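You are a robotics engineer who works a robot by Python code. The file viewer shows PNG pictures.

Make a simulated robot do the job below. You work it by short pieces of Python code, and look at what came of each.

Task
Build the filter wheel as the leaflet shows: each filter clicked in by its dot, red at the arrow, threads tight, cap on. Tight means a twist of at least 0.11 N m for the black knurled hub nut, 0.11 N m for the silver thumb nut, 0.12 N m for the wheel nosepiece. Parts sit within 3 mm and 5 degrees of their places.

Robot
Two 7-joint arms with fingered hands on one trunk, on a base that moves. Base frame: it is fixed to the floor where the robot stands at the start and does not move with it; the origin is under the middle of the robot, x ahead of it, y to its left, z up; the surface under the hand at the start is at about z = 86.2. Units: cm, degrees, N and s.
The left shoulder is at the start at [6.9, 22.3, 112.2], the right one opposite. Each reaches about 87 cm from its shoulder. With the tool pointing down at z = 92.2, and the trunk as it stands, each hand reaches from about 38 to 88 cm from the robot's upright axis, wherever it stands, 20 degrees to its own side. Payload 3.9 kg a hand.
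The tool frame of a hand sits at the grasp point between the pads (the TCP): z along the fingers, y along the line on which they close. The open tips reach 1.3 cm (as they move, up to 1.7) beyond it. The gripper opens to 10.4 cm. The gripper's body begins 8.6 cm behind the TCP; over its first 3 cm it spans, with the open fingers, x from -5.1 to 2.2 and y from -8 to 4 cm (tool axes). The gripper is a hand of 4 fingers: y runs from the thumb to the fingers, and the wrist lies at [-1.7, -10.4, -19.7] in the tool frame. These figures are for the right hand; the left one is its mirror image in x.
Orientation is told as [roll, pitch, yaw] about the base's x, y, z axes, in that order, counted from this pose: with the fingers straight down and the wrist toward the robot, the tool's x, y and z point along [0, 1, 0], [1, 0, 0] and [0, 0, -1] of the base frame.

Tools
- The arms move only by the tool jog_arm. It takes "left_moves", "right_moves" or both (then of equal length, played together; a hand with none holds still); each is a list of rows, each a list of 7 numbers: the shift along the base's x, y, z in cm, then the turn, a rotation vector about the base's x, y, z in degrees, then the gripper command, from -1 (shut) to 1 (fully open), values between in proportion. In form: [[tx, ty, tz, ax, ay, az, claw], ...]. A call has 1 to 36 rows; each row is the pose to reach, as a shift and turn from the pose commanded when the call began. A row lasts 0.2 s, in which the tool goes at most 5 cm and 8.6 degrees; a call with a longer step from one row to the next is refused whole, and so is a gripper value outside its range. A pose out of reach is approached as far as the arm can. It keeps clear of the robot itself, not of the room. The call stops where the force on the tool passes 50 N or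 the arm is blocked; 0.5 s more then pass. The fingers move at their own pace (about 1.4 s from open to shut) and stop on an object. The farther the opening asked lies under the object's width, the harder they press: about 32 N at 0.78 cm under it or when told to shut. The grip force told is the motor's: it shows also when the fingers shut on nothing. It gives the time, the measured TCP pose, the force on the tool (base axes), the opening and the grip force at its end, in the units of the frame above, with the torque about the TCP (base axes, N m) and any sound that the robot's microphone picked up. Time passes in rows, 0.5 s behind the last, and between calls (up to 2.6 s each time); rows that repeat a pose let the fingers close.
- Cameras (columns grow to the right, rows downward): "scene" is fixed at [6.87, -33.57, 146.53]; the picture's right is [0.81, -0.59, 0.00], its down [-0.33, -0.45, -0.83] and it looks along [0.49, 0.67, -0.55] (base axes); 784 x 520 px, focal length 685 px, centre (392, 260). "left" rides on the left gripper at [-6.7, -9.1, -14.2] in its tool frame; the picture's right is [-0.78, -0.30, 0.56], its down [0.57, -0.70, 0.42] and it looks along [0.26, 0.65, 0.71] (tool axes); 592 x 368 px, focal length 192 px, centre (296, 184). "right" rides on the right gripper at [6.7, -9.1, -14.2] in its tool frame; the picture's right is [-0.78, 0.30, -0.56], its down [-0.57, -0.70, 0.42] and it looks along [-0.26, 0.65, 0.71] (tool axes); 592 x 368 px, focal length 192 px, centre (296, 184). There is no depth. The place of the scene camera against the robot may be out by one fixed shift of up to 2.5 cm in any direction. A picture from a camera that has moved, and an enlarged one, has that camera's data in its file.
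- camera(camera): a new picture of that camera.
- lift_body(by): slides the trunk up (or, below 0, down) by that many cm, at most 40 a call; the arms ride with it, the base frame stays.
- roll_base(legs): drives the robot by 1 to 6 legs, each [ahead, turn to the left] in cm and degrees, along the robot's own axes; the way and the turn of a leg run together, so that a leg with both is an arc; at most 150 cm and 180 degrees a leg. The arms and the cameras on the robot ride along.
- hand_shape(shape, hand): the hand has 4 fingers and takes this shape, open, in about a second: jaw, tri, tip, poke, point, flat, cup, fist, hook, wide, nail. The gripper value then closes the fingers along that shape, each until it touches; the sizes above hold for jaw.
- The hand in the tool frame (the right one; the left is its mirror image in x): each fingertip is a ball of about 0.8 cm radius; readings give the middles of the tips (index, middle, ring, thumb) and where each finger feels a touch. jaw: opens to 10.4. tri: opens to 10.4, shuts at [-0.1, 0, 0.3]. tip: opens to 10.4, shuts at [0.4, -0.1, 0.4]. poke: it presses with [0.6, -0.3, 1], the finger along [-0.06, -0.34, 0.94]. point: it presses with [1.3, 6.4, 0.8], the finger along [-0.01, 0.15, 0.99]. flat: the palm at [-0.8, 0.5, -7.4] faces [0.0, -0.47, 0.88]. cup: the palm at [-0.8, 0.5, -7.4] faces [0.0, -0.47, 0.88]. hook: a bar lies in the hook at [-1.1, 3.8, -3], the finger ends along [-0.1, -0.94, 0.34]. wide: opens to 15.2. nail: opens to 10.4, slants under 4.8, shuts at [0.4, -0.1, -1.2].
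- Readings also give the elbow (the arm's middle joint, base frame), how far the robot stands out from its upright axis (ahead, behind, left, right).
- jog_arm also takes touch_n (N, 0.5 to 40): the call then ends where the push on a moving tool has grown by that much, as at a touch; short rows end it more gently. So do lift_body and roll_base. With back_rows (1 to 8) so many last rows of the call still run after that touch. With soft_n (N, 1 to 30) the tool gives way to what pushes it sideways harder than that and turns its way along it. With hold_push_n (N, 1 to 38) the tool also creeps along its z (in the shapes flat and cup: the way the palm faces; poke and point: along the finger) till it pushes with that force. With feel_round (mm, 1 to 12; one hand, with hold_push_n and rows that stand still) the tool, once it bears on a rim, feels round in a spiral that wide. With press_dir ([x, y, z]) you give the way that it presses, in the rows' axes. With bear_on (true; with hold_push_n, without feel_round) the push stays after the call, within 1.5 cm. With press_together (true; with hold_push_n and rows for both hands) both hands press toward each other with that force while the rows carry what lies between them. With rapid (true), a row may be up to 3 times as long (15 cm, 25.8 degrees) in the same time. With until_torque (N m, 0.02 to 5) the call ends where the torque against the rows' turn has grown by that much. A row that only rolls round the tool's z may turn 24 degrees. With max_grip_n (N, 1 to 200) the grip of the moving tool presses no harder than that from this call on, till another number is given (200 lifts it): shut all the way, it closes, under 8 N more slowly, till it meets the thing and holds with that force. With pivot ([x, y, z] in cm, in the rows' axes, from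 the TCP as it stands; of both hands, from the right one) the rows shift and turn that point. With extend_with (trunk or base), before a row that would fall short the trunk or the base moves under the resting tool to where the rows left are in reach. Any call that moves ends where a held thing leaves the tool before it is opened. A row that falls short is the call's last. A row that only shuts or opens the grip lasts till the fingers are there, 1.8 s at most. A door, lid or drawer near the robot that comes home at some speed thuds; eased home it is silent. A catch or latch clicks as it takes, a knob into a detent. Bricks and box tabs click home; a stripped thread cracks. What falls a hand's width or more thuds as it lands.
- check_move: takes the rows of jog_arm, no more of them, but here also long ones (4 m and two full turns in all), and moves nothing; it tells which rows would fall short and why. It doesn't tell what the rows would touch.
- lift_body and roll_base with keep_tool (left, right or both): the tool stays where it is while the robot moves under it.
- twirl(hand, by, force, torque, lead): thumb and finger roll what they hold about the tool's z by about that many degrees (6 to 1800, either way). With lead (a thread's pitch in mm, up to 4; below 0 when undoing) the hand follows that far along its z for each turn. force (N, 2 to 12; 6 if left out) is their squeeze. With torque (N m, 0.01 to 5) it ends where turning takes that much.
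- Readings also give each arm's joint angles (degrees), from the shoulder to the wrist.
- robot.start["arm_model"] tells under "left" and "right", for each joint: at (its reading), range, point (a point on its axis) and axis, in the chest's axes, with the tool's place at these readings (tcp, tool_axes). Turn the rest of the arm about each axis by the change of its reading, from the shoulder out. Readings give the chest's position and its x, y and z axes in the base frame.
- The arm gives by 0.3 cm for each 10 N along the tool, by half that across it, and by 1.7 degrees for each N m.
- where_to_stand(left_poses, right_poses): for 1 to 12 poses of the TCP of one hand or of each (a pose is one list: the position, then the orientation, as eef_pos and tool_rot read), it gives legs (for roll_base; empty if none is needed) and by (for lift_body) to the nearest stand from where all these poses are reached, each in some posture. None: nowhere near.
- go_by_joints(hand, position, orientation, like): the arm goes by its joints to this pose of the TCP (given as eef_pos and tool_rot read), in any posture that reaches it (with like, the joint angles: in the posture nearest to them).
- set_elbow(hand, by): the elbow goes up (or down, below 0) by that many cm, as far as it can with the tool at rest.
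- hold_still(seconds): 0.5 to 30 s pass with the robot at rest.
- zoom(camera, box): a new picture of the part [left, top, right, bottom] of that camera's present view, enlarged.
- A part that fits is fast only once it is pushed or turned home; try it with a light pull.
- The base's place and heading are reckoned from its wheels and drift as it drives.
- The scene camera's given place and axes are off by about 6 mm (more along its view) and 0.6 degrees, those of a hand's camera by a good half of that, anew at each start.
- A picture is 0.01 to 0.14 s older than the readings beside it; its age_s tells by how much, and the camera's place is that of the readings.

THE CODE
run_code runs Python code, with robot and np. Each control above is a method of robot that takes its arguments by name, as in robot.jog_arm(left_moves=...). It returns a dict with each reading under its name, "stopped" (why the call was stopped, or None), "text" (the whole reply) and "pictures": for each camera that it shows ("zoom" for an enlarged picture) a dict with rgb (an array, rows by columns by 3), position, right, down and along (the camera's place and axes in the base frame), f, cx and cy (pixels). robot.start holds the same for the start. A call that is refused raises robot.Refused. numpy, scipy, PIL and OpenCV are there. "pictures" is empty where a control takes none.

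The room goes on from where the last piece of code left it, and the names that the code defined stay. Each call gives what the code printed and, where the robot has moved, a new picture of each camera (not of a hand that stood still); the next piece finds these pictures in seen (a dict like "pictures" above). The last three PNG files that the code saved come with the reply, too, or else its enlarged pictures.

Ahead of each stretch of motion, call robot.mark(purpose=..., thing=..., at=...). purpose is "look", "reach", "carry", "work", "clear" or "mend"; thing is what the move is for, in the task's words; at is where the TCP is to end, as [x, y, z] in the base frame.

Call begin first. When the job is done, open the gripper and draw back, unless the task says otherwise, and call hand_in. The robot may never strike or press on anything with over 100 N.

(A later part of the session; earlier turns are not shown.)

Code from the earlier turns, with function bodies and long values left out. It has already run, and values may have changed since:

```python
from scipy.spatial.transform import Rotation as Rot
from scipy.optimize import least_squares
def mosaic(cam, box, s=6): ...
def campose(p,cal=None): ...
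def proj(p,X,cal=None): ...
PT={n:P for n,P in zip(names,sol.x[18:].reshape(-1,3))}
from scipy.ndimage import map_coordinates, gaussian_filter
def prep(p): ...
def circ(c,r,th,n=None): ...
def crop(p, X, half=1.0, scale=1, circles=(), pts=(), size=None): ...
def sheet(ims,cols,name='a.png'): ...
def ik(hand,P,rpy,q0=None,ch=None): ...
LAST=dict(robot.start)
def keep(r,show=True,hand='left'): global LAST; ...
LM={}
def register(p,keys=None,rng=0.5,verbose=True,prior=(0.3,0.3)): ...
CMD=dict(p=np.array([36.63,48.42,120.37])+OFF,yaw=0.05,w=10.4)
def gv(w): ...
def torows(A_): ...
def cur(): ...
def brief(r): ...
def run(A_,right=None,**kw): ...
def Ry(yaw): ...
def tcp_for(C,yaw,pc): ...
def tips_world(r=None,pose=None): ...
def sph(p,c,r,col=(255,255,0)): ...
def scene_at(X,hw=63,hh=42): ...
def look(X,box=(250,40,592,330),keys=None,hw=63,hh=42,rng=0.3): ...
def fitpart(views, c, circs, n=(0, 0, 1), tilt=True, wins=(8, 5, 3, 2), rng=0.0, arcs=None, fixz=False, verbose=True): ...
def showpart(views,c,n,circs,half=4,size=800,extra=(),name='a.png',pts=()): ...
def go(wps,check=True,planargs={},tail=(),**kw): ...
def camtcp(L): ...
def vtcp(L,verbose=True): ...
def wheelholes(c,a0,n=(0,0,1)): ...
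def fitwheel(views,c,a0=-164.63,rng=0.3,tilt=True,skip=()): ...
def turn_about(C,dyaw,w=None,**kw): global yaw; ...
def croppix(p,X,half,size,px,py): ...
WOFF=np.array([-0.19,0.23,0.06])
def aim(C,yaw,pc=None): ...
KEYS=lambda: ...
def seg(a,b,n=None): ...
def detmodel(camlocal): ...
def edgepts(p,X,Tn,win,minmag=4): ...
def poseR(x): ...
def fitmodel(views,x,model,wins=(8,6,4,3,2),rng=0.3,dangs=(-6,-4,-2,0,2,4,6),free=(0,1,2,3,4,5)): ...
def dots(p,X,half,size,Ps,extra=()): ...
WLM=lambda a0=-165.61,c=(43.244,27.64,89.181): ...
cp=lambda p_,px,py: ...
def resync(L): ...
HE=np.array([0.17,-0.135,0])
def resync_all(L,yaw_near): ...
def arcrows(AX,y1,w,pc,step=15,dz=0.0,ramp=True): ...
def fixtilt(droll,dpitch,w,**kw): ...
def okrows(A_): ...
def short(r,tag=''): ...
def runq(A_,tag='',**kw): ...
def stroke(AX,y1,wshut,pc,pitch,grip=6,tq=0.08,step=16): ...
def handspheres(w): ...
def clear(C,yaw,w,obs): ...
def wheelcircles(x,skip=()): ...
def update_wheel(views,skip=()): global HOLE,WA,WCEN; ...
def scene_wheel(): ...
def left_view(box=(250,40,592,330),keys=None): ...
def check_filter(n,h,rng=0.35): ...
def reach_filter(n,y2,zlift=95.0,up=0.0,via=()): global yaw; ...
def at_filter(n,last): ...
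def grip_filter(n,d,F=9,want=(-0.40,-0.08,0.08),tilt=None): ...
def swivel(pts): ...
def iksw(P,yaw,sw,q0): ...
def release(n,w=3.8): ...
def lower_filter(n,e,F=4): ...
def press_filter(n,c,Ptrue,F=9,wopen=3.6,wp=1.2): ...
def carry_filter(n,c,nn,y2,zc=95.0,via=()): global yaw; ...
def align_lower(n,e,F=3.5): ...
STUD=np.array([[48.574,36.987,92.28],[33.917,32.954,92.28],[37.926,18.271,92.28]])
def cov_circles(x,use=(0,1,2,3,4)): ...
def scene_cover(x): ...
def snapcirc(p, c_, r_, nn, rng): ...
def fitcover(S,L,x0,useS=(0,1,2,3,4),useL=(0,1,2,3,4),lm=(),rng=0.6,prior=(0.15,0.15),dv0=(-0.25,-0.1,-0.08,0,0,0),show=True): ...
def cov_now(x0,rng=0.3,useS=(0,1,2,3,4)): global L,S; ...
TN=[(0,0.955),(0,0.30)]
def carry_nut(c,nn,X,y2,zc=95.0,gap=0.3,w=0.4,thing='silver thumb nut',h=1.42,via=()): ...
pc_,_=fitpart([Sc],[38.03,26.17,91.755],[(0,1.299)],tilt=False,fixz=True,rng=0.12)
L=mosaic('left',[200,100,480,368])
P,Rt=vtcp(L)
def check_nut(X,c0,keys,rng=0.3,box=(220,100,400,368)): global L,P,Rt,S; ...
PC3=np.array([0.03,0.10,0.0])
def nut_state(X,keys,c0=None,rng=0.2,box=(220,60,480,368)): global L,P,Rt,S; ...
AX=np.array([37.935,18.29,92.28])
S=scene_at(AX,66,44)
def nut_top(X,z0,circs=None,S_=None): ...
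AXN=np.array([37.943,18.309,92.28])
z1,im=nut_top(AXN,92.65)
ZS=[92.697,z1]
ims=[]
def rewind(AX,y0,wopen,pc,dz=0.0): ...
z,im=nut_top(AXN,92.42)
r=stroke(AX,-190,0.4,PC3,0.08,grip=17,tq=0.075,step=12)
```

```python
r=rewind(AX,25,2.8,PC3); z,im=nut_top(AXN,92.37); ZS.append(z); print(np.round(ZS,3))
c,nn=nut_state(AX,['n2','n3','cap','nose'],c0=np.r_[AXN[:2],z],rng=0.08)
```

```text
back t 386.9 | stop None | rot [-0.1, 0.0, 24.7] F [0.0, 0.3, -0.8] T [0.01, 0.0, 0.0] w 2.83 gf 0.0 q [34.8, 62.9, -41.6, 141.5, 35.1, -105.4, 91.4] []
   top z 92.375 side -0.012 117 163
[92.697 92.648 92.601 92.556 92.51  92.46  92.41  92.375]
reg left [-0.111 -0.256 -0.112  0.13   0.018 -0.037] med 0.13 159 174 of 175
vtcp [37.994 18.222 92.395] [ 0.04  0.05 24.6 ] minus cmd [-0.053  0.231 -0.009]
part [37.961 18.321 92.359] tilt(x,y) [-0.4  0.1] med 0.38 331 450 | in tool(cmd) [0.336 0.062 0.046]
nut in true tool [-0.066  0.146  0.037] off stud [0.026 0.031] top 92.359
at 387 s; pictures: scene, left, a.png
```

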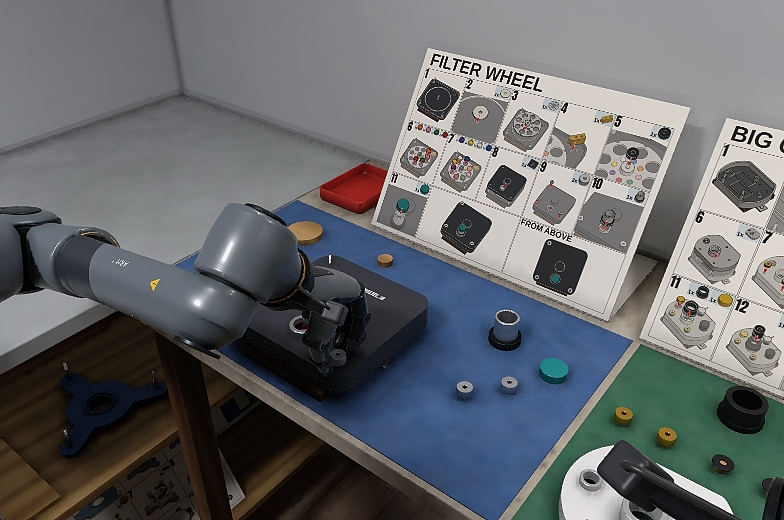

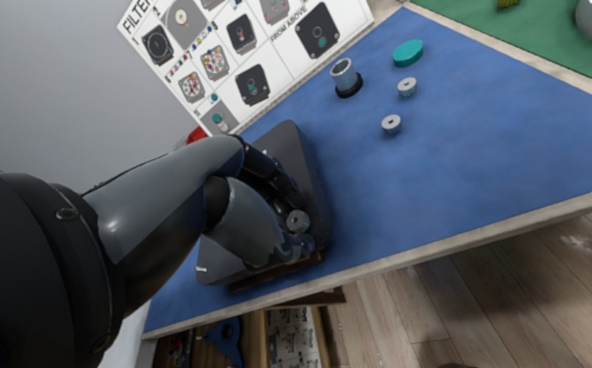

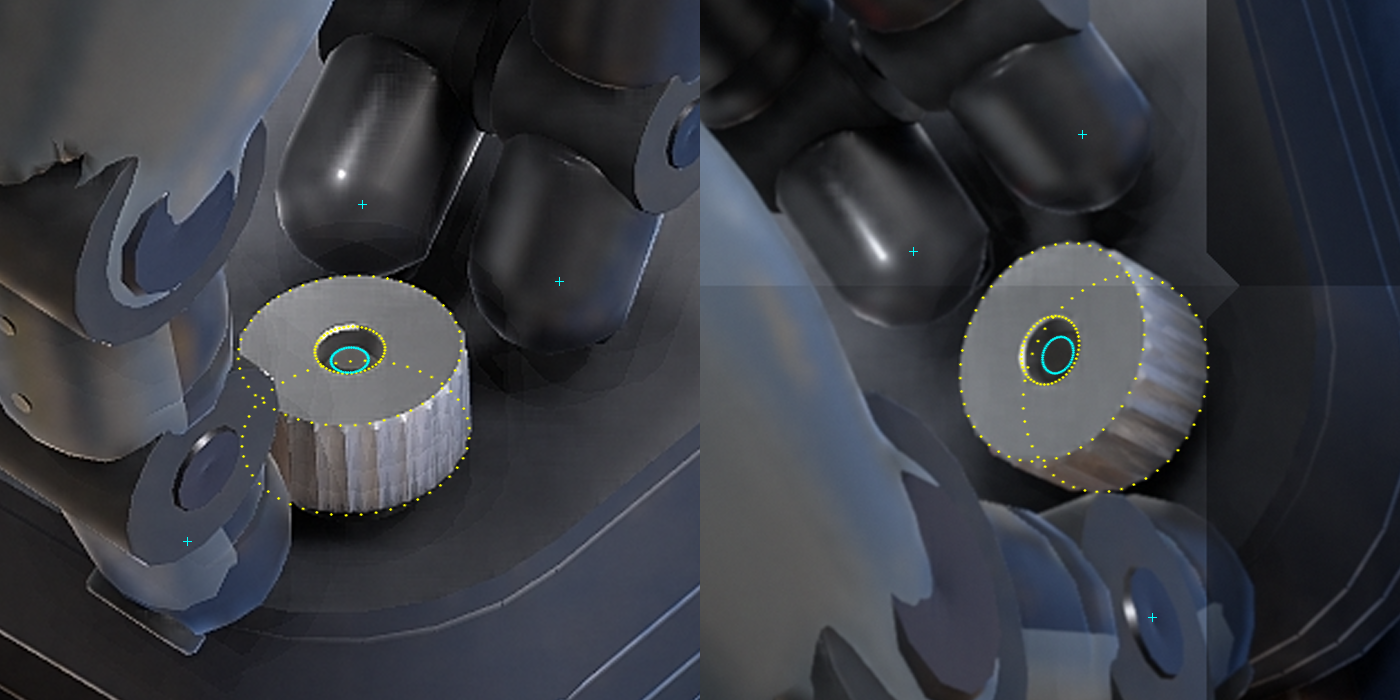

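```python
def tighten(AX,pc,wshut,tq=0.16,D=70,step=3.0,grip=30,close=True,dz=0.0):
    y0=CMD['yaw']
    if close:
        r=runq([[CMD['p'][0],CMD['p'][1],CMD['p'][2],y0,wshut]]*2,'grip',max_grip_n=grip); print(r['left_fingertips'],r['left_touch'])
    A_=arcrows(AX,y0-D,wshut,pc,step=step,ramp=False,dz=dz); assert okrows(A_)
    r=runq(A_,'tight',until_torque=tq,max_grip_n=grip)
    if r['stopped']:
        y=r['left_tool_rot'][2]; y+=360*round((y0-D/2-y)/360); print('   turned',round(y0-y,1))
        CMD['yaw']=y+0.25; CMD['p']=np.r_[aim([AX[0],AX[1],0],CMD['yaw'],pc)[:2],CMD['p'][2]]
    print([l for l in r['text'].split('\n') if 'stop' in l or 'heard' in l or 'torque' in l])
    return r
CMD['p'][2]-=0.0
S_before=scene_at(AXN,66,44)
r=tighten(AX,PC3,0.2)
S_after=scene_at(AXN,66,44)
sheet([crop(p_,np.r_[AXN[:2],92.2],2.2,size=700) for p_ in (S_before,S_after)],2)
```

```text
grip t 388.6 | stop None | rot [0.0, -0.1, 24.6] F [-0.4, -0.3, 0.2] T [0.01, -0.06, 0.0] w 1.05 gf 21.2 q [35.0, 62.8, -41.9, 141.5, 35.0, -105.5, 91.4] []
[[-0.79, 1.43, 0.35], [1.13, 1.12, 0.31], [3.0, -0.72, -6.08], [0.11, -1.36, 0.24]] [[-0.45, 0.99, 0.5], [0.64, 0.83, 0.37], None, [-0.04, -0.85, 0.21]]
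tight t 395.6 | stop stopped in row 20 (left hand): the torque grew by the amount asked; the commanded pose is now the measured one | rot [-0.3, -0.4, -29.9] F [-0.1, 3.1, 0.0] T [-0.04, -0.02, 0.14] w 0.97 gf 30.1 q [20.0, 80.5, -23.0, 140.8, 62.2, -61.6, 34.2] []
   turned 54.9
['left_torque: [-0.04, -0.02, 0.14]', 'right_torque: [-0.03, 0.05, 0.02]', 'stopped in row 20 (left hand): the torque grew by the amount asked; the commanded pose is now the measured one']
at 396 s; pictures: scene, left, a.png
```

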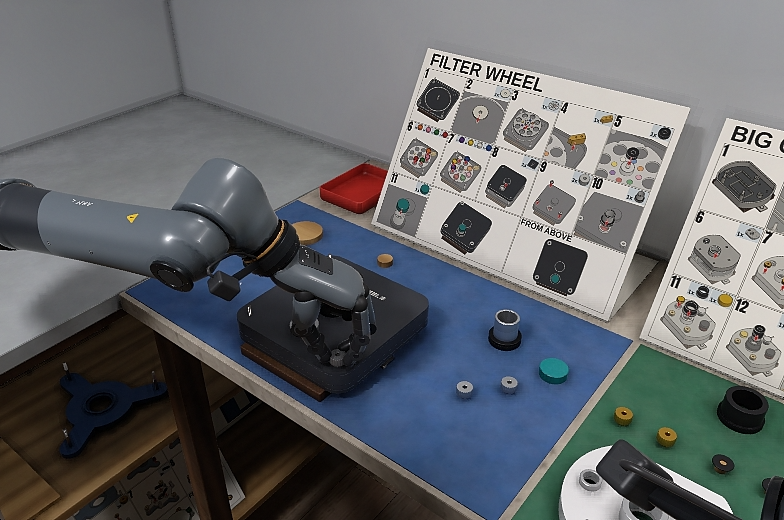

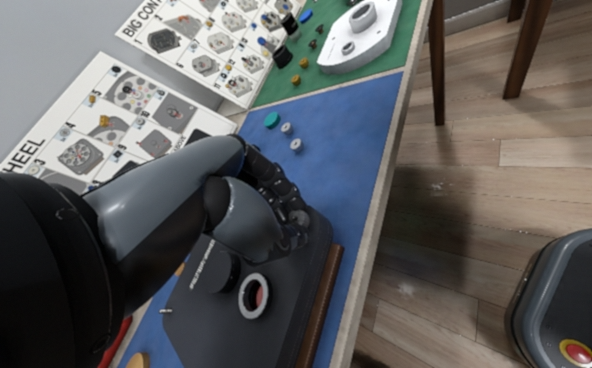

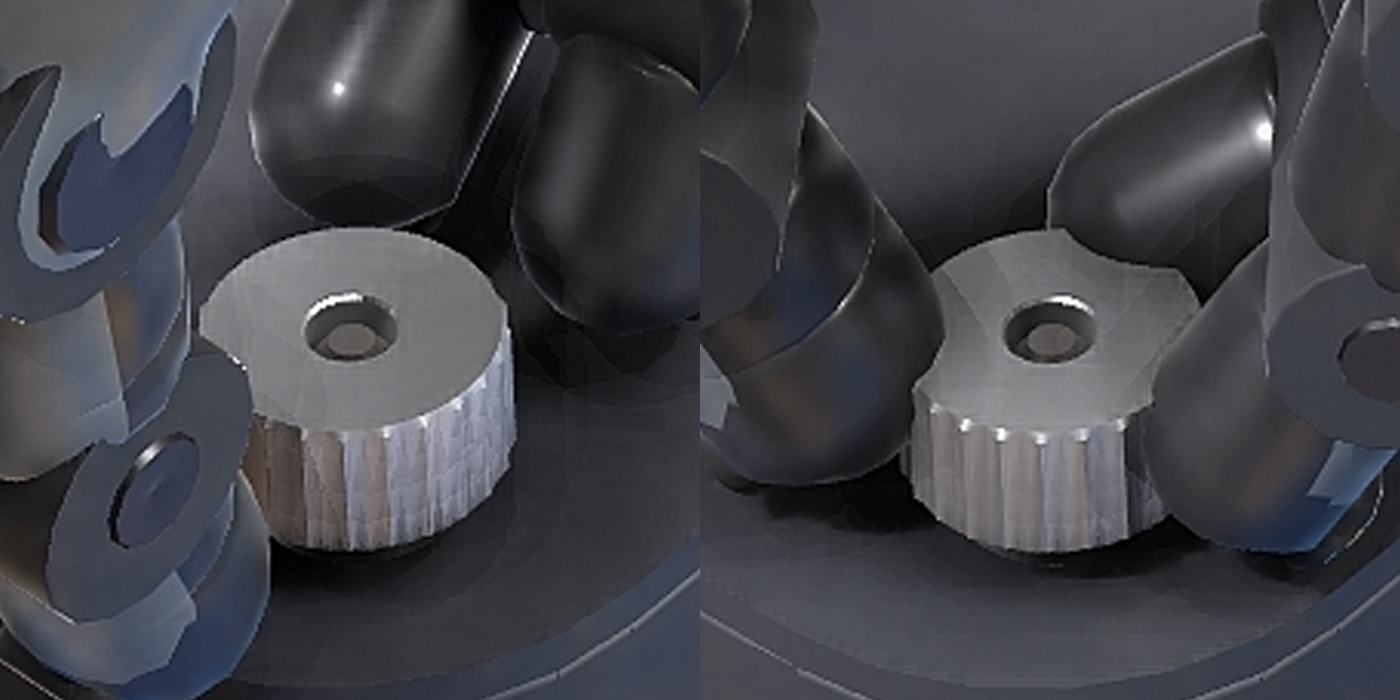

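```python
for k in range(3):
    r=keep(robot.hold_still(seconds=0.5),False); print(r['time_s'],r['left_torque'],r['left_ft_force'],r['left_tool_rot'],r['left_gripper_force'])
print(nut_top(AXN,92.36,S_=S_after)[0])
```

```text
396.1 [-0.03, -0.02, 0.13] [1.5, 2.1, 0.1] [-0.3, -0.4, -29.9] 30.3
396.6 [-0.03, -0.05, 0.13] [0.2, 2.7, 0.9] [-0.3, -0.4, -29.9] 30.0
397.1 [-0.01, -0.04, 0.08] [0.8, 1.1, -0.3] [-0.3, -0.4, -29.9] 29.8
   top z 92.35 side -0.009 117 137
92.35034822615049
at 397 s; pictures: scene
```

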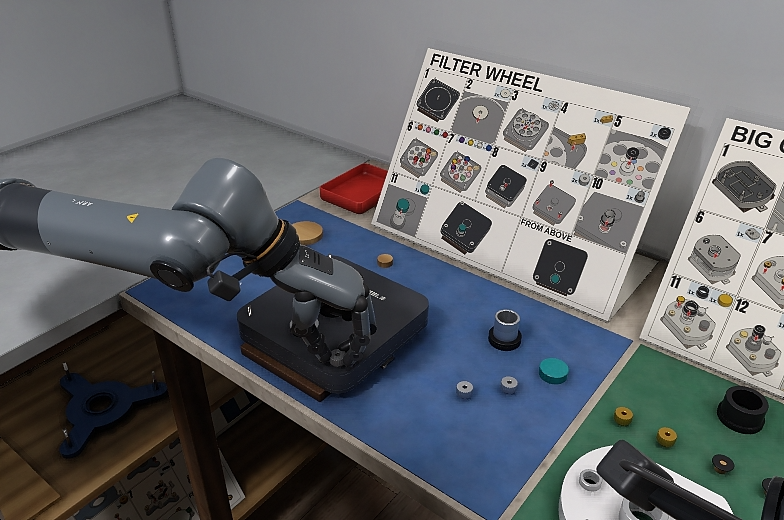

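```python
r=tighten(AX,PC3,0.1,tq=0.075,D=30,step=2.0,grip=34,close=False)
S2=scene_at(AXN,66,44)
r=keep(robot.hold_still(seconds=0.5),False); print(r['time_s'],r['left_torque'],r['left_ft_force'],r['left_tool_rot'],r['left_gripper_force'])
sheet([crop(p_,np.r_[AXN[:2],92.2],2.2,size=700) for p_ in (S_after,S2)],2)
```

```text
tight t 398.8 | stop stopped in row 6 (left hand): the torque grew by the amount asked; the commanded pose is now the measured one | rot [0.0, -0.6, -39.2] F [0.3, 3.2, -0.1] T [-0.04, 0.0, 0.13] w 0.99 gf 32.2 q [20.1, 81.2, -21.4, 138.6, 71.0, -58.5, 21.1] []
   turned 9.6
['left_torque: [-0.04, 0.0, 0.13]', 'right_torque: [0.0, 0.03, -0.01]', 'stopped in row 6 (left hand): the torque grew by the amount asked; the commanded pose is now the measured one']
399.3 [-0.02, -0.04, 0.11] [1.5, 1.8, 0.5] [-0.1, -0.6, -39.2] 31.9
at 399 s; pictures: scene, left, a.png
```

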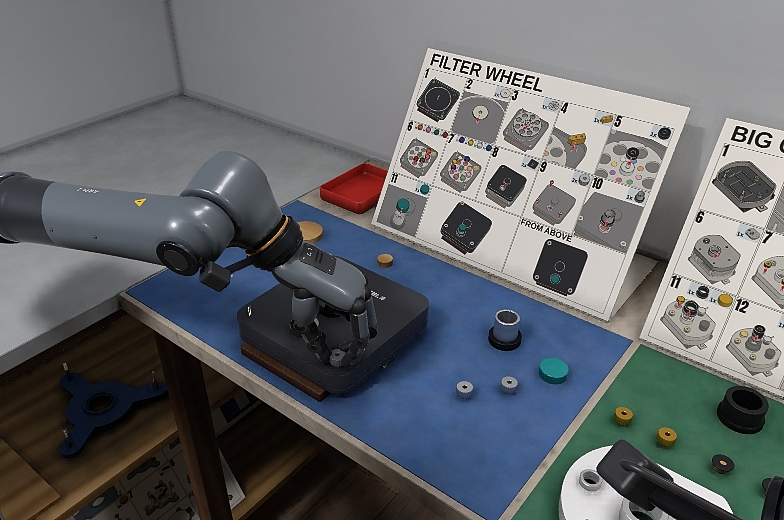

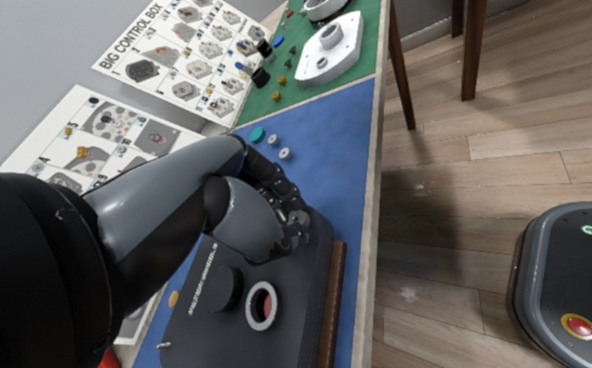

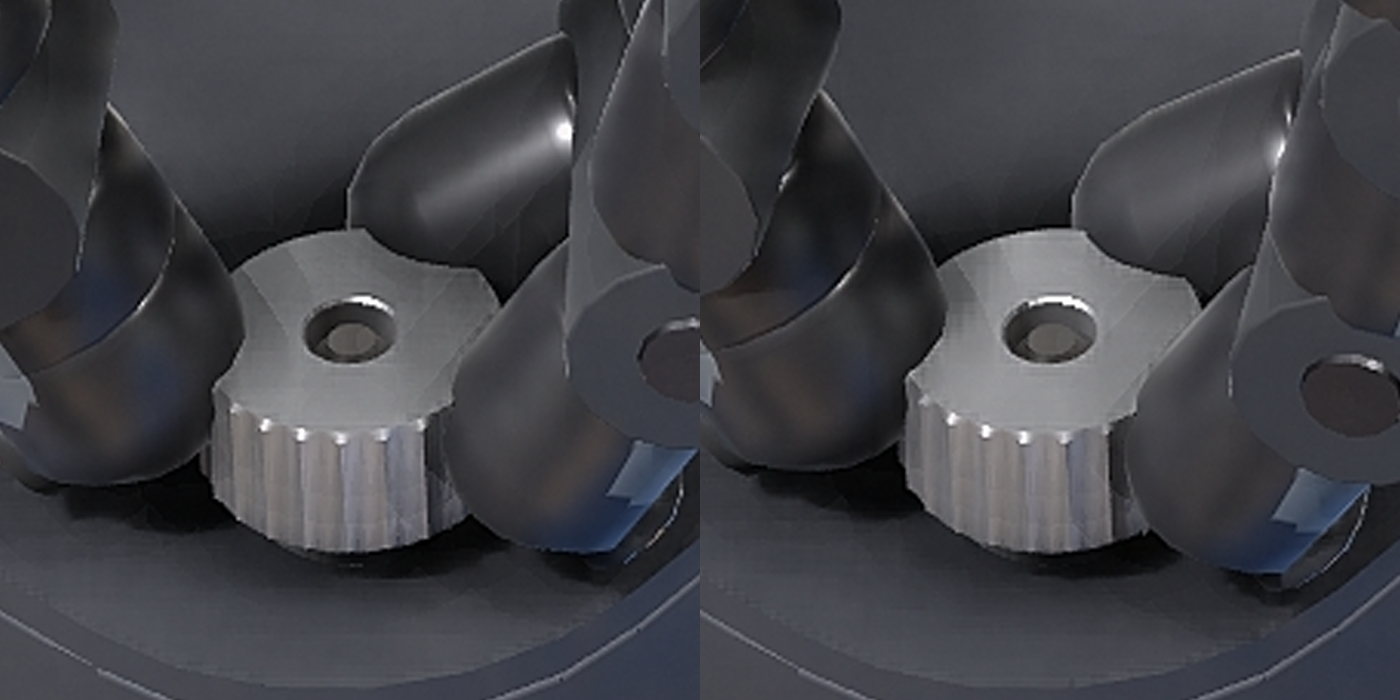

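```python
A_=arcrows(AX,CMD['yaw']-9,0.1,PC3,step=3,ramp=False); r=runq(A_,'tight',max_grip_n=34)
S3=scene_at(AXN,66,44); print([l for l in r['text'].split('\n') if 'heard' in l])
sheet([crop(p_,np.r_[AXN[:2],92.2],2.2,size=700) for p_ in (S2,S3)],2)
```

```text
tight t 400.3 | stop None | rot [-0.1, -0.8, -48.0] F [2.0, 1.7, 0.8] T [-0.03, -0.02, 0.24] w 0.89 gf 31.4 q [21.1, 80.9, -20.2, 135.9, 80.2, -57.9, 7.8] []
[]
at 400 s; pictures: scene, left, a.png
```

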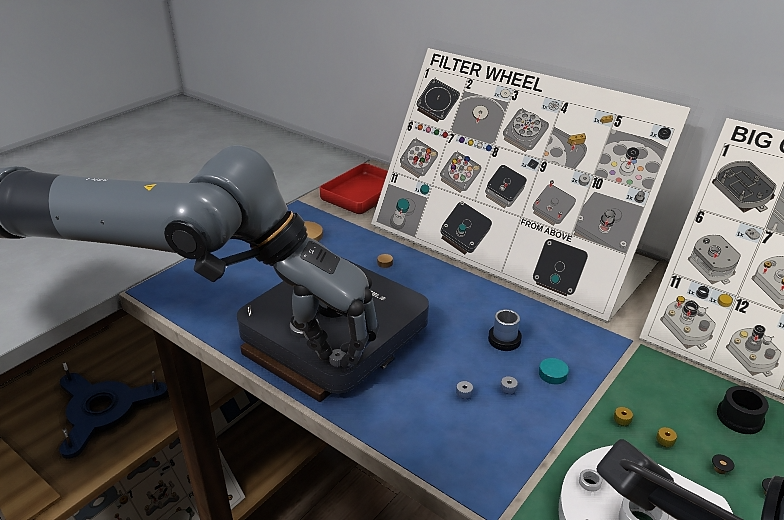

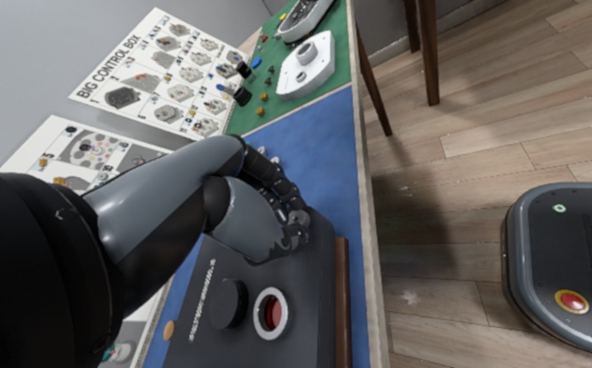

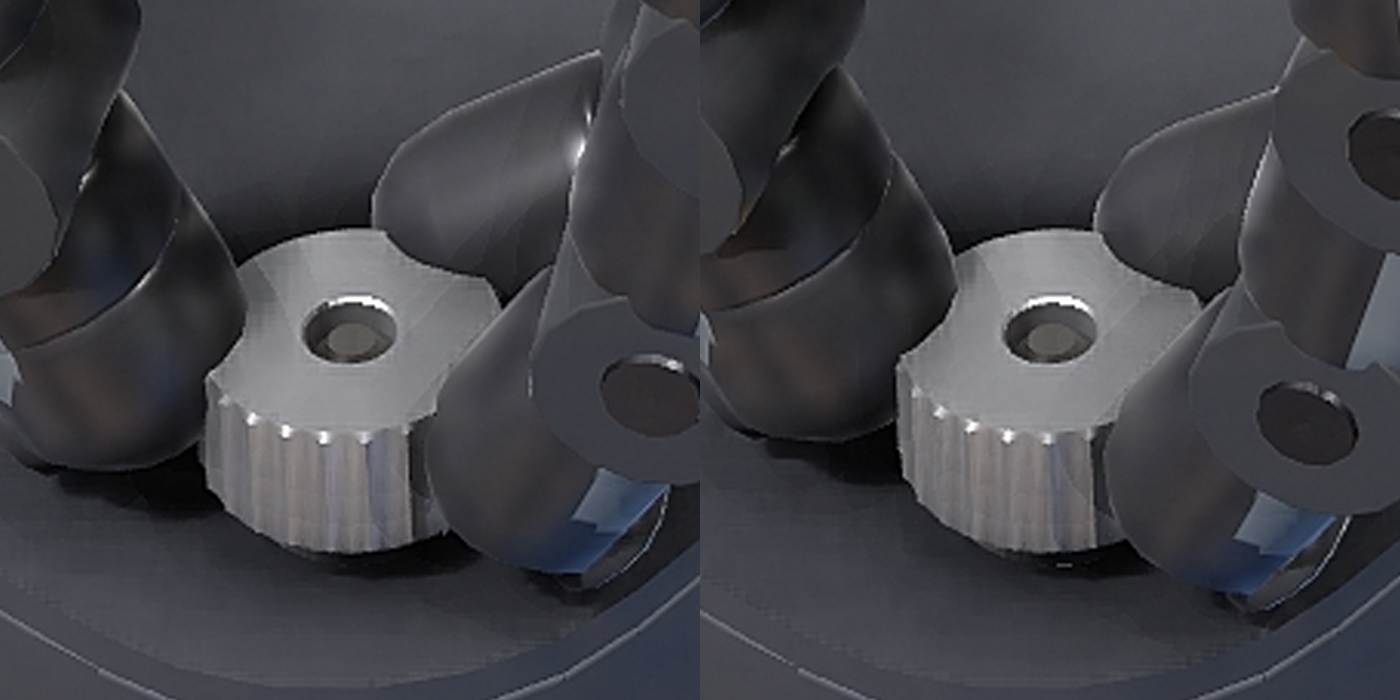

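```python
def reach_nut(n,y,keys,thing0='silver thumb nut',zc=96.0,wrel=2.8):
    global S,L,P,Rt
    p=CMD['p'].copy(); y0=CMD['yaw']; T=aim([PT[n][0],PT[n][1],87.70],y,[0.0,0.08,0])
    robot.mark(purpose='clear',thing=thing0,at=[float(p[0]),float(p[1]),95.5]); runq([[*p,y0,wrel]],'open')
    robot.mark(purpose='reach',thing='silver thumb nut',at=[float(t) for t in T])
    r=go([[p[0],p[1],zc,y0,wrel],[T[0],T[1],zc,y,2.7],[*T,y,2.7]],planargs=dict(rad=2.5,vmax=3.6,acc=1.0,vend=0.5))
    S=scene_at(PT[n]); L=mosaic('left',[200,100,400,300]); L['dv']=np.r_[-0.3,-0.18,-0.1,0,0,0]; register(L,keys,rng=0.4,prior=(0.2,0.15)); L['cmd']=cur(); P,Rt=vtcp(L)
    e=Rt.T@(PT[n]-P)-HE; print('nut in true tool',e)
    tp=np.array([P+Rt@(HE+t) for t in r['left_fingertips']])
    sheet([crop(p_,PT[n],4,size=600,circles=LM[n],pts=tp) for p_ in (S,L)],2); return e
e=reach_nut('n2',-36,['n2','n3','cap'])
print(nut_top(AXN,92.36)[0])
```

```text
open t 401.7 | stop None | rot [-0.1, -0.7, -48.5] F [0.7, -0.5, -0.6] T [-0.01, 0.01, 0.02] w 3.05 gf 0.0 q [21.3, 80.9, -20.2, 135.8, 80.5, -58.0, 7.4] []
t 404.7 stop None | pos(w) [49.84  9.   87.69] rot [-0.2, -0.5, -36.5] | cmd [49.861  8.845 87.64 ] -36.0 | F [-0.4, 0.4, 0.0] T [-0.03, -0.02, -0.02] | w 2.63 gf 0.1
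    left_fingertips: [[-0.91, 2.12, 0.45], [1.15, 2.22, 0.37], [3.0, -0.6, -5.32], [0.0, -2.19, 0.33]]
    left_joint angles: [45.2, 52.4, -46.6, 111.7, 54.6, -63.9, 24.7]
    left joints allow a turn about the tool's z of: [180.0, -140.0]
reg left [-0.229 -0.293 -0.096 -0.049 -0.015  0.002] med 0.13 57 64 of 223
vtcp [49.82   8.966 87.647] [  0.02  -0.57 -36.45] minus cmd [-0.042  0.121  0.007]
nut in true tool [-0.17   0.031 -0.053]
   top z 92.369 side -0.013 136 177
92.36941436689204
at 405 s; pictures: scene, left, a.png
```

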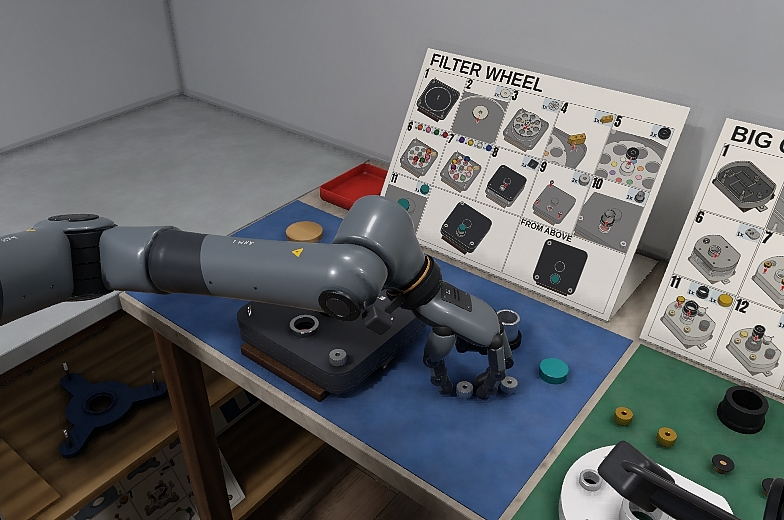

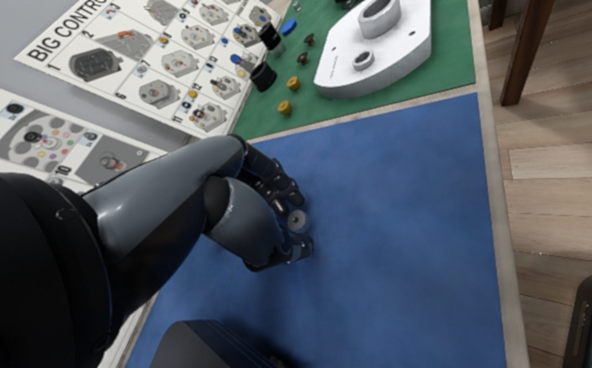

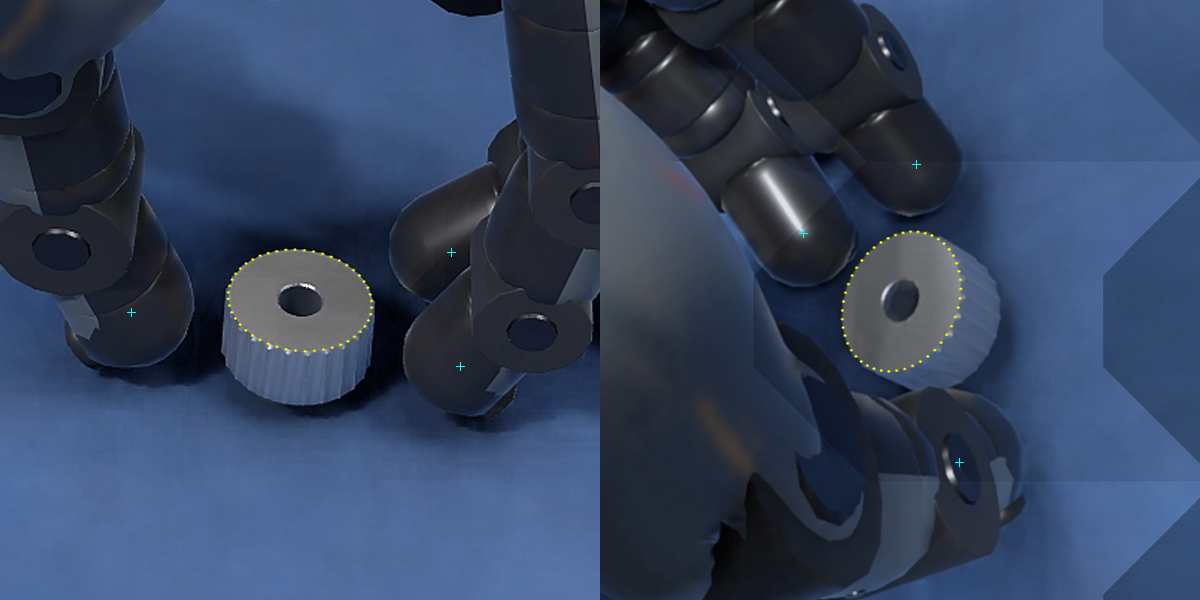

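```python
def runt(A_,tilt,tag='',**kw):
    # as runq, and rights the tool by the small world rotation tilt (deg) on the way
    A_=np.array(A_,float); rows=torows(A_); n_=len(rows)
    for i,row in enumerate(rows):
        f=min(1,(i+1)/min(n_,3)); R_=Rot.from_rotvec(np.radians([0,0,row[5]]))*Rot.from_rotvec(np.radians([tilt[0]*f,tilt[1]*f,0]))
        assert abs(row[5])<170; row[3:6]=np.degrees(R_.as_rotvec()).round(3).tolist()
    r=keep(robot.jog_arm(left_moves=rows,**kw),False)
    CMD['p']=A_[-1,:3].copy(); CMD['yaw']=float(A_[-1,3]); CMD['w']=float(A_[-1,4]); short(r,tag); return r
def tilt_err(r=None):
    a,b,y=(r or LAST)['left_tool_rot']; return -(Rot.from_euler('z',y,degrees=True).apply([a+0.05,b-0.12,0]))[:2]
def grip_nut(n,e,w=1.35,F=5):
    global S,L,P,Rt
    y=CMD['yaw']; d=Ry(y)@np.r_[e[0]-0.03,e[1]-0.12,0]; p=CMD['p']+0.9*d
    r=runt([[*p,y,2.4],[*p,y,w]],tilt_err(),'grip',max_grip_n=F); print(r['left_fingertips'],r['left_touch'])
    LM.pop(n); dv=L['dv']; S=scene_at(PT[n]); L=mosaic('left',[240,160,360,280]); L['dv']=dv.copy(); L['cmd']=cur(); P,Rt=vtcp(L)
    c,nn=fitpart([S,L],PT[n],TN,rng=0.2); print('nut in true tool',Rt.T@(c-P)-HE)
    showpart([S,L],c,nn,TN+[(-1.0,0.98)],half=3,size=600); return c,nn
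c,nn=grip_nut('n2',e)
```

```text
grip t 405.6 | stop None | rot [-0.1, 0.2, -36.5] F [-0.9, 0.1, 0.9] T [0.0, -0.01, 0.0] w 1.77 gf 2.7 q [45.4, 52.3, -46.8, 111.8, 54.8, -64.5, 24.8] []
[[-0.79, 1.52, 0.44], [1.03, 1.6, 0.43], [3.0, -0.6, -5.32], [-0.04, -1.81, 0.24]] [[-0.4, 0.89, 0.38], None, None, None]
vtcp [49.589  8.761 87.606] [ -0.08   0.12 -36.44] minus cmd [-0.102  0.015 -0.034]
part [49.567  9.036 87.836] tilt(x,y) [0.3 0. ] med 0.32 355 458 | in tool(cmd) [ 0.161 -0.271 -0.196]
nut in true tool [ 0.038 -0.046 -0.23 ]
at 406 s; pictures: scene, left, a.png
```

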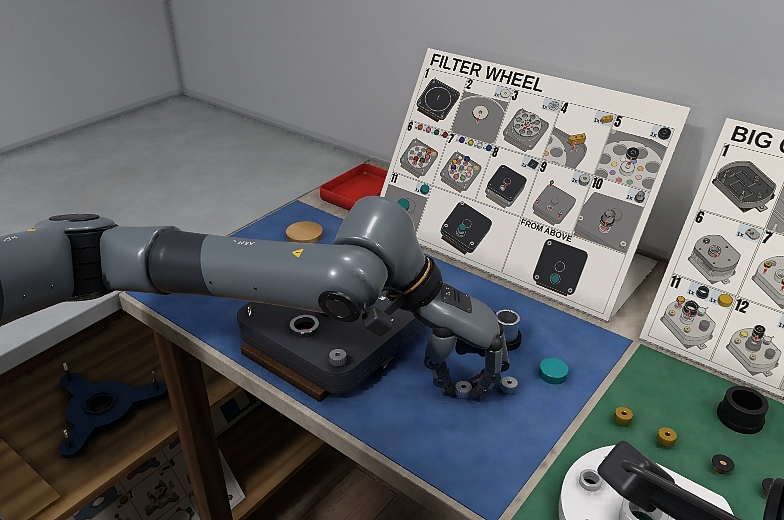

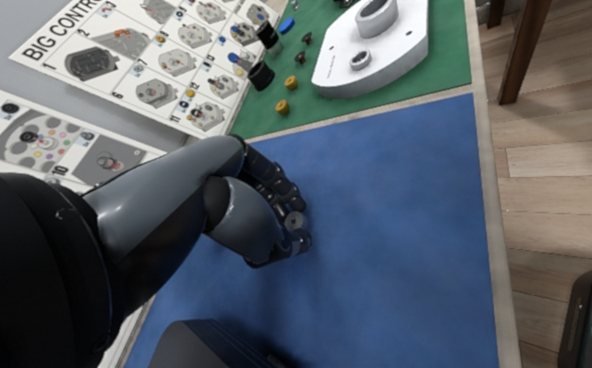

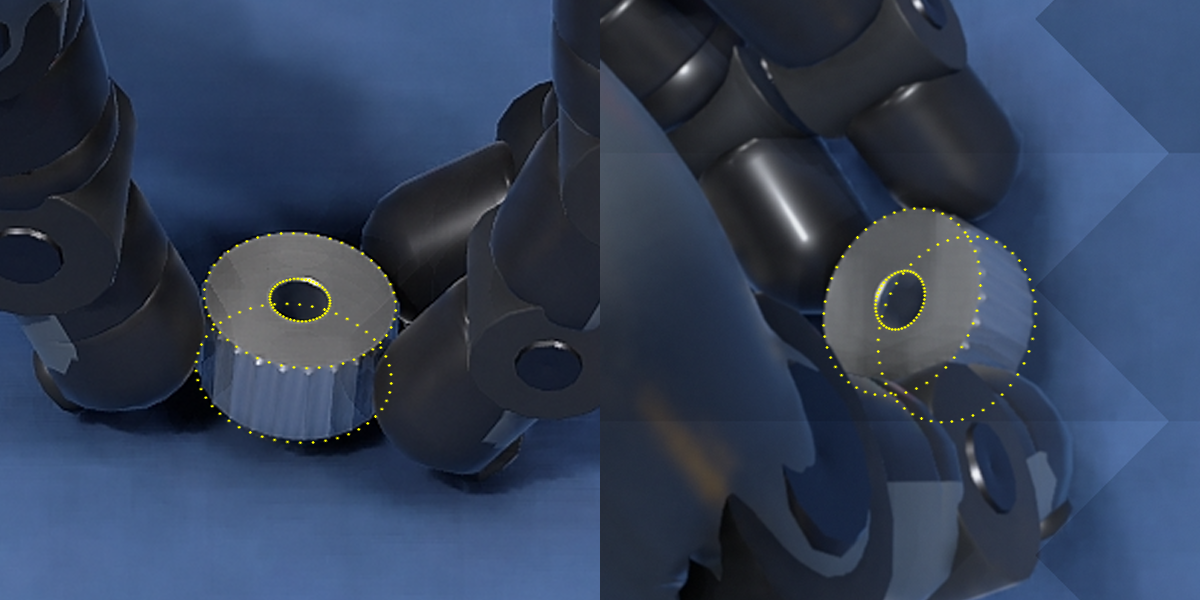

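```python
r=runq([[*CMD['p'],CMD['yaw'],1.3]]*2,'grip',max_grip_n=5); print(r['left_touch'])
assert sum(t is not None for t in r['left_touch'])>=2 and r['left_gripper_width']>1.2
LM['nut1']=[(np.r_[AXN[:2],92.369],0.955)]
LM['knob']=[(np.r_[pc_[:2]+[5.212,1.429],pc_[2]+0.631],2.023)]
c=CMD['p']+WOFF+Ry(CMD['yaw'])@np.array([-0.03,0.12,-0.03]); nn=np.array([0,0,1.])
YP=-48.
r=carry_nut(c,nn,STUD[1],YP,w=1.3,gap=0.35)
L['dv']=np.r_[-0.22,-0.12,-0.1,0,0,0]
c,nn,e=check_nut(STUD[1],STUD[1]+[0,0,1.72],['n3','cap','port','nut1','nose'],rng=0.44,box=(220,60,420,300))
```

```text
grip t 406.5 | stop None | rot [-0.1, 0.2, -36.5] F [0.1, -1.0, 0.4] T [0.01, 0.02, -0.01] w 1.5 gf 3.9 q [45.4, 52.3, -46.8, 111.8, 54.8, -64.5, 24.8] []
[[-0.34, 0.83, 0.43], [0.82, 0.87, 0.33], None, [0.11, -0.98, 0.28]]
t 410.2 stop None | pos(w) [34.11 33.25 93.94] rot [0.0, 0.0, -48.6] | cmd [34.049 32.833 93.96 ] -48.0 | F [1.9, -0.5, 0.4] T [0.01, 0.02, -0.03] | w 1.36 gf 3.5
    left_fingertips: [[-0.81, 1.38, 0.51], [1.14, 1.41, 0.27], [2.99, -0.62, -5.84], [-0.06, -1.6, 0.15]]
    left_touch: [[-0.43, 0.75, 0.38], [0.82, 0.83, 0.29], -, [0.12, -0.89, 0.28]]
    left_joint angles: [-21.8, 82.2, 27.7, 129.1, 102.1, -64.1, -21.1]
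    left joints allow a turn about the tool's z of: [170.0, -50.0]
reg left [-0.336 -0.106 -0.125 -0.183 -0.069 -0.096] med 0.38 335 379 of 380
vtcp [33.952 33.201 93.827] [ -0.03  -0.29 -48.62] minus cmd [-0.097  0.368 -0.133]
part [34.139 33.375 93.969] tilt(x,y) [-2.5  0.6] med 0.64 200 313 | in tool(cmd) [ 0.429 -0.343 -0.009]
nut in true tool [ 0.085  0.129 -0.142] bottom - stud tip [0.283 0.406 0.27 ] top 93.969
at 410 s; pictures: scene, left, a.png
```

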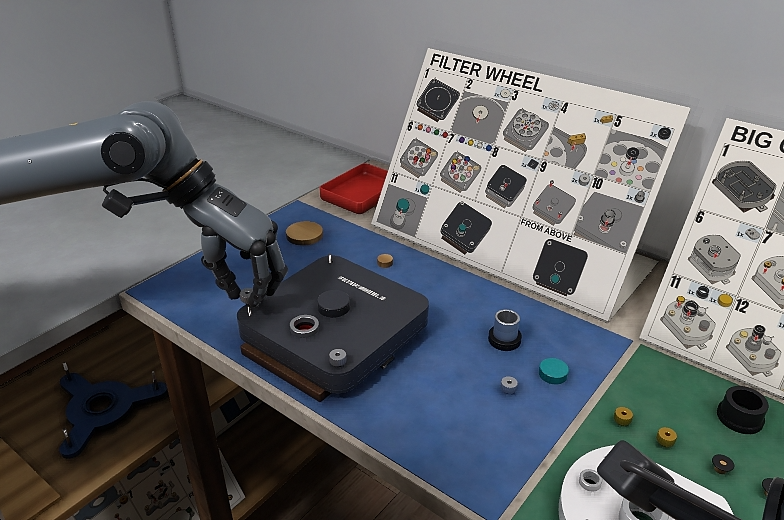

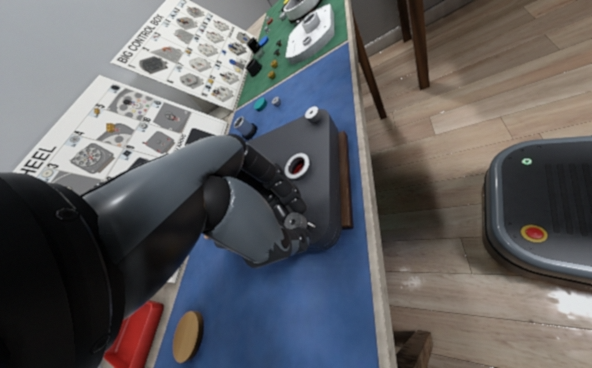

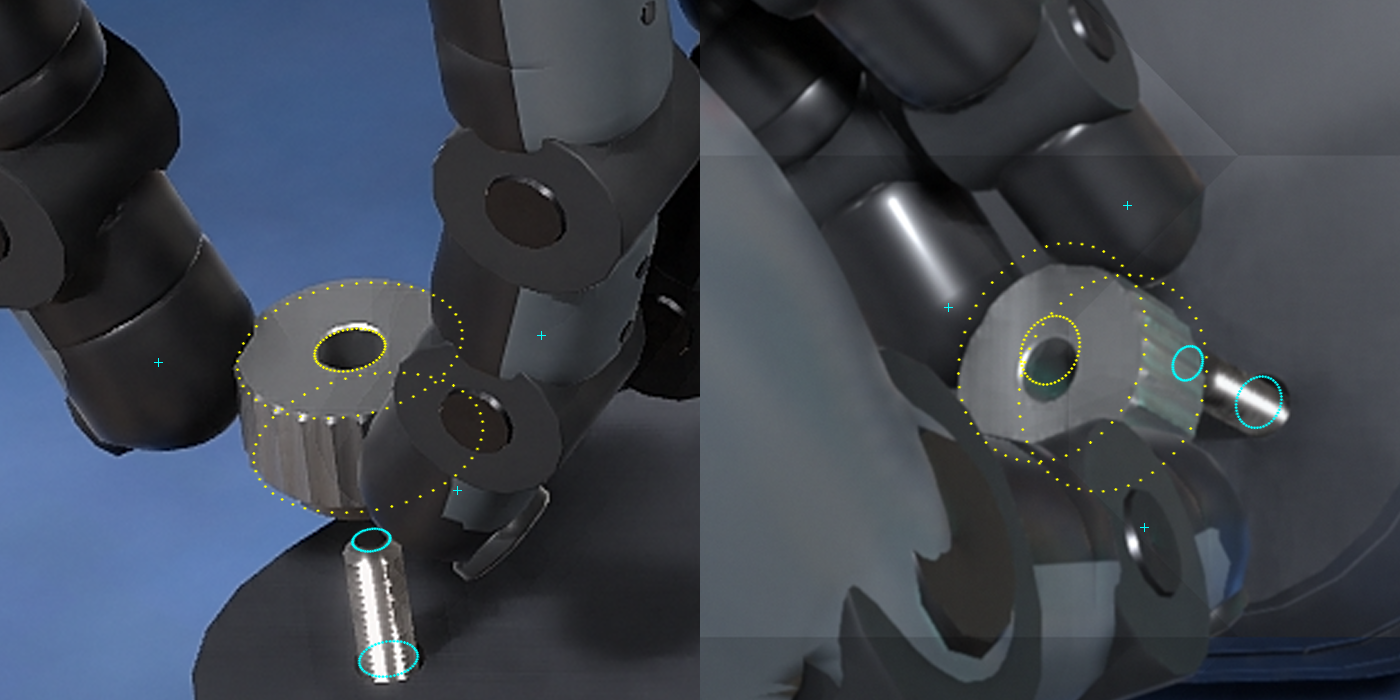

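```python
def locate(views,c0,circs,rng=0.6):
    obs=[]
    for p in views:
        g=prep(p); th=np.radians(np.arange(0,360,8.)); sc=0
        pos,Rm=campose(p); R_=int(rng*p['f']/((c0-pos)@Rm[:,2])); gx=np.arange(-R_,R_+1); D=np.stack(np.meshgrid(gx,gx),-1).reshape(-1,2)
        for dz,r_ in circs:
            X=circ(c0+[0,0,dz],r_,th); uv=proj(p,X)-0.5; t=proj(p,circ(c0+[0,0,dz],r_,th+1e-3))-0.5-uv; t/=np.linalg.norm(t,axis=1)[:,None]; m=np.stack([t[:,1],-t[:,0]],1)
            P1=uv[None]+D[:,None]+2*m; P2=uv[None]+D[:,None]-2*m
            sc=sc+np.minimum(np.sqrt(sum((map_coordinates(ch,[P1[...,1],P1[...,0]],order=1,mode='nearest')-map_coordinates(ch,[P2[...,1],P2[...,0]],order=1,mode='nearest'))**2 for ch in g)),60).mean(1)
        obs.append(proj(p,c0)+D[np.argmax(sc)])
    s=least_squares(lambda x:np.concatenate([proj(p,x)-o for p,o in zip(views,obs)]),c0); print('locate',s.x,s.fun.round(1)); return s.x
def check_nut(X,c0,keys,rng=0.5,box=(220,60,420,300)):
    global S,L,P,Rt
    dv=L['dv'].copy(); S=scene_at(X+[0,0,0.5],66,44); L=mosaic('left',list(box)); L['dv']=np.r_[dv[:3],0,0,0]; register(L,keys,rng=0.28); L['cmd']=cur(); P,Rt=vtcp(L)
    c,nn=fitpart([S,L],locate([S,L],np.array(c0,float),TN,rng),TN,wins=(4,3,2)); e=c-1.42*nn-X
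    print('nut in true tool',Rt.T@(c-P)-HE,'bottom - stud tip',e,'top',c[2].round(3))
    tp=np.array([P+Rt@(HE+t) for t in LAST['left_fingertips']])
    showpart([S,L],c,nn,TN+[(-1.0,0.98)],half=3,size=700,extra=[(X,0.16,(0,255,255)),(X-[0,0,1.3],0.25,(0,255,255))],pts=tp)
    return c,nn,e
pos0=L['position'].copy()
c,nn,e=check_nut(STUD[1],c,['n3','cap','port','nut1','nose']); print(L['position']-pos0)
```

```text
reg left [-0.336 -0.106 -0.126 -0.184 -0.07  -0.096] med 0.39 334 379 of 380
vtcp [33.953 33.2   93.826] [ -0.03  -0.29 -48.62] minus cmd [-0.096  0.367 -0.134]
locate [34.182 33.523 93.859] [-0.7  1.1 -1.  -0.1]
part [34.186 33.521 93.86 ] tilt(x,y) [-0.4 -2.4] med 0.73 236 386 | in tool(cmd) [ 0.562 -0.419  0.1  ]
nut in true tool [ 0.217  0.049 -0.034] bottom - stud tip [0.28  0.625 0.161] top 93.86
[0. 0. 0.]
at 410 s; pictures: a.png
```

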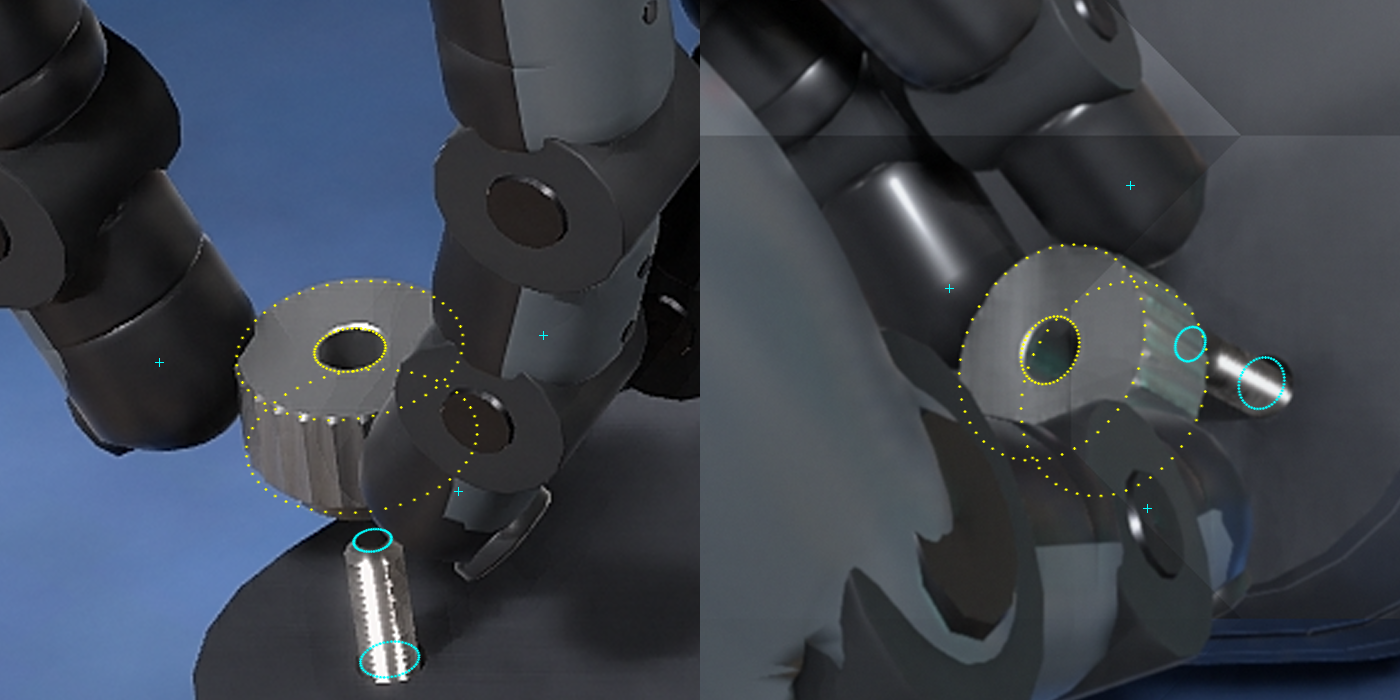

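```python
d=np.r_[-0.75*e[:2],0.06]; p=CMD['p']+d
r=run([[*(CMD['p']+0.6*d),YP,1.3],[*p,YP,1.3]])
c,nn,e=check_nut(STUD[1],c+d,['n3','cap','port','nut1','nose'])
```

```text
t 410.9 stop None | pos(w) [34.03 32.63 93.99] rot [0.1, 0.0, -48.5] | cmd [33.839 32.364 94.02 ] -48.0 | F [-0.2, -0.6, 0.1] T [0.0, 0.0, 0.01] | w 1.43 gf 3.0
    left_fingertips: [[-0.83, 1.34, 0.41], [1.14, 1.41, 0.27], [2.99, -0.62, -5.84], [-0.06, -1.6, 0.15]]
    left_touch: [[-0.36, 0.81, 0.45], [0.85, 0.84, 0.29], -, [0.07, -0.86, 0.35]]
    left_joint angles: [-22.0, 82.2, 27.9, 130.1, 101.6, -64.0, -20.0]
    left joints allow a turn about the tool's z of: [180.0, -50.0]
reg left [-0.29  -0.062 -0.121 -0.173  0.048 -0.184] med 0.35 322 372 of 380
vtcp [33.713 32.685 93.952] [  0.03  -0.24 -48.62] minus cmd [-0.126  0.32  -0.068]
locate [33.948 33.014 93.978] [-0.7  1.1 -1.  -0.1]
part [33.946 33.006 93.986] tilt(x,y) [-0.4 -2.9] med 0.74 246 385 | in tool(cmd) [ 0.508 -0.405  0.034]
nut in true tool [ 0.217  0.048 -0.034] bottom - stud tip [0.038 0.123 0.287] top 93.986
at 411 s; pictures: scene, left, a.png
```

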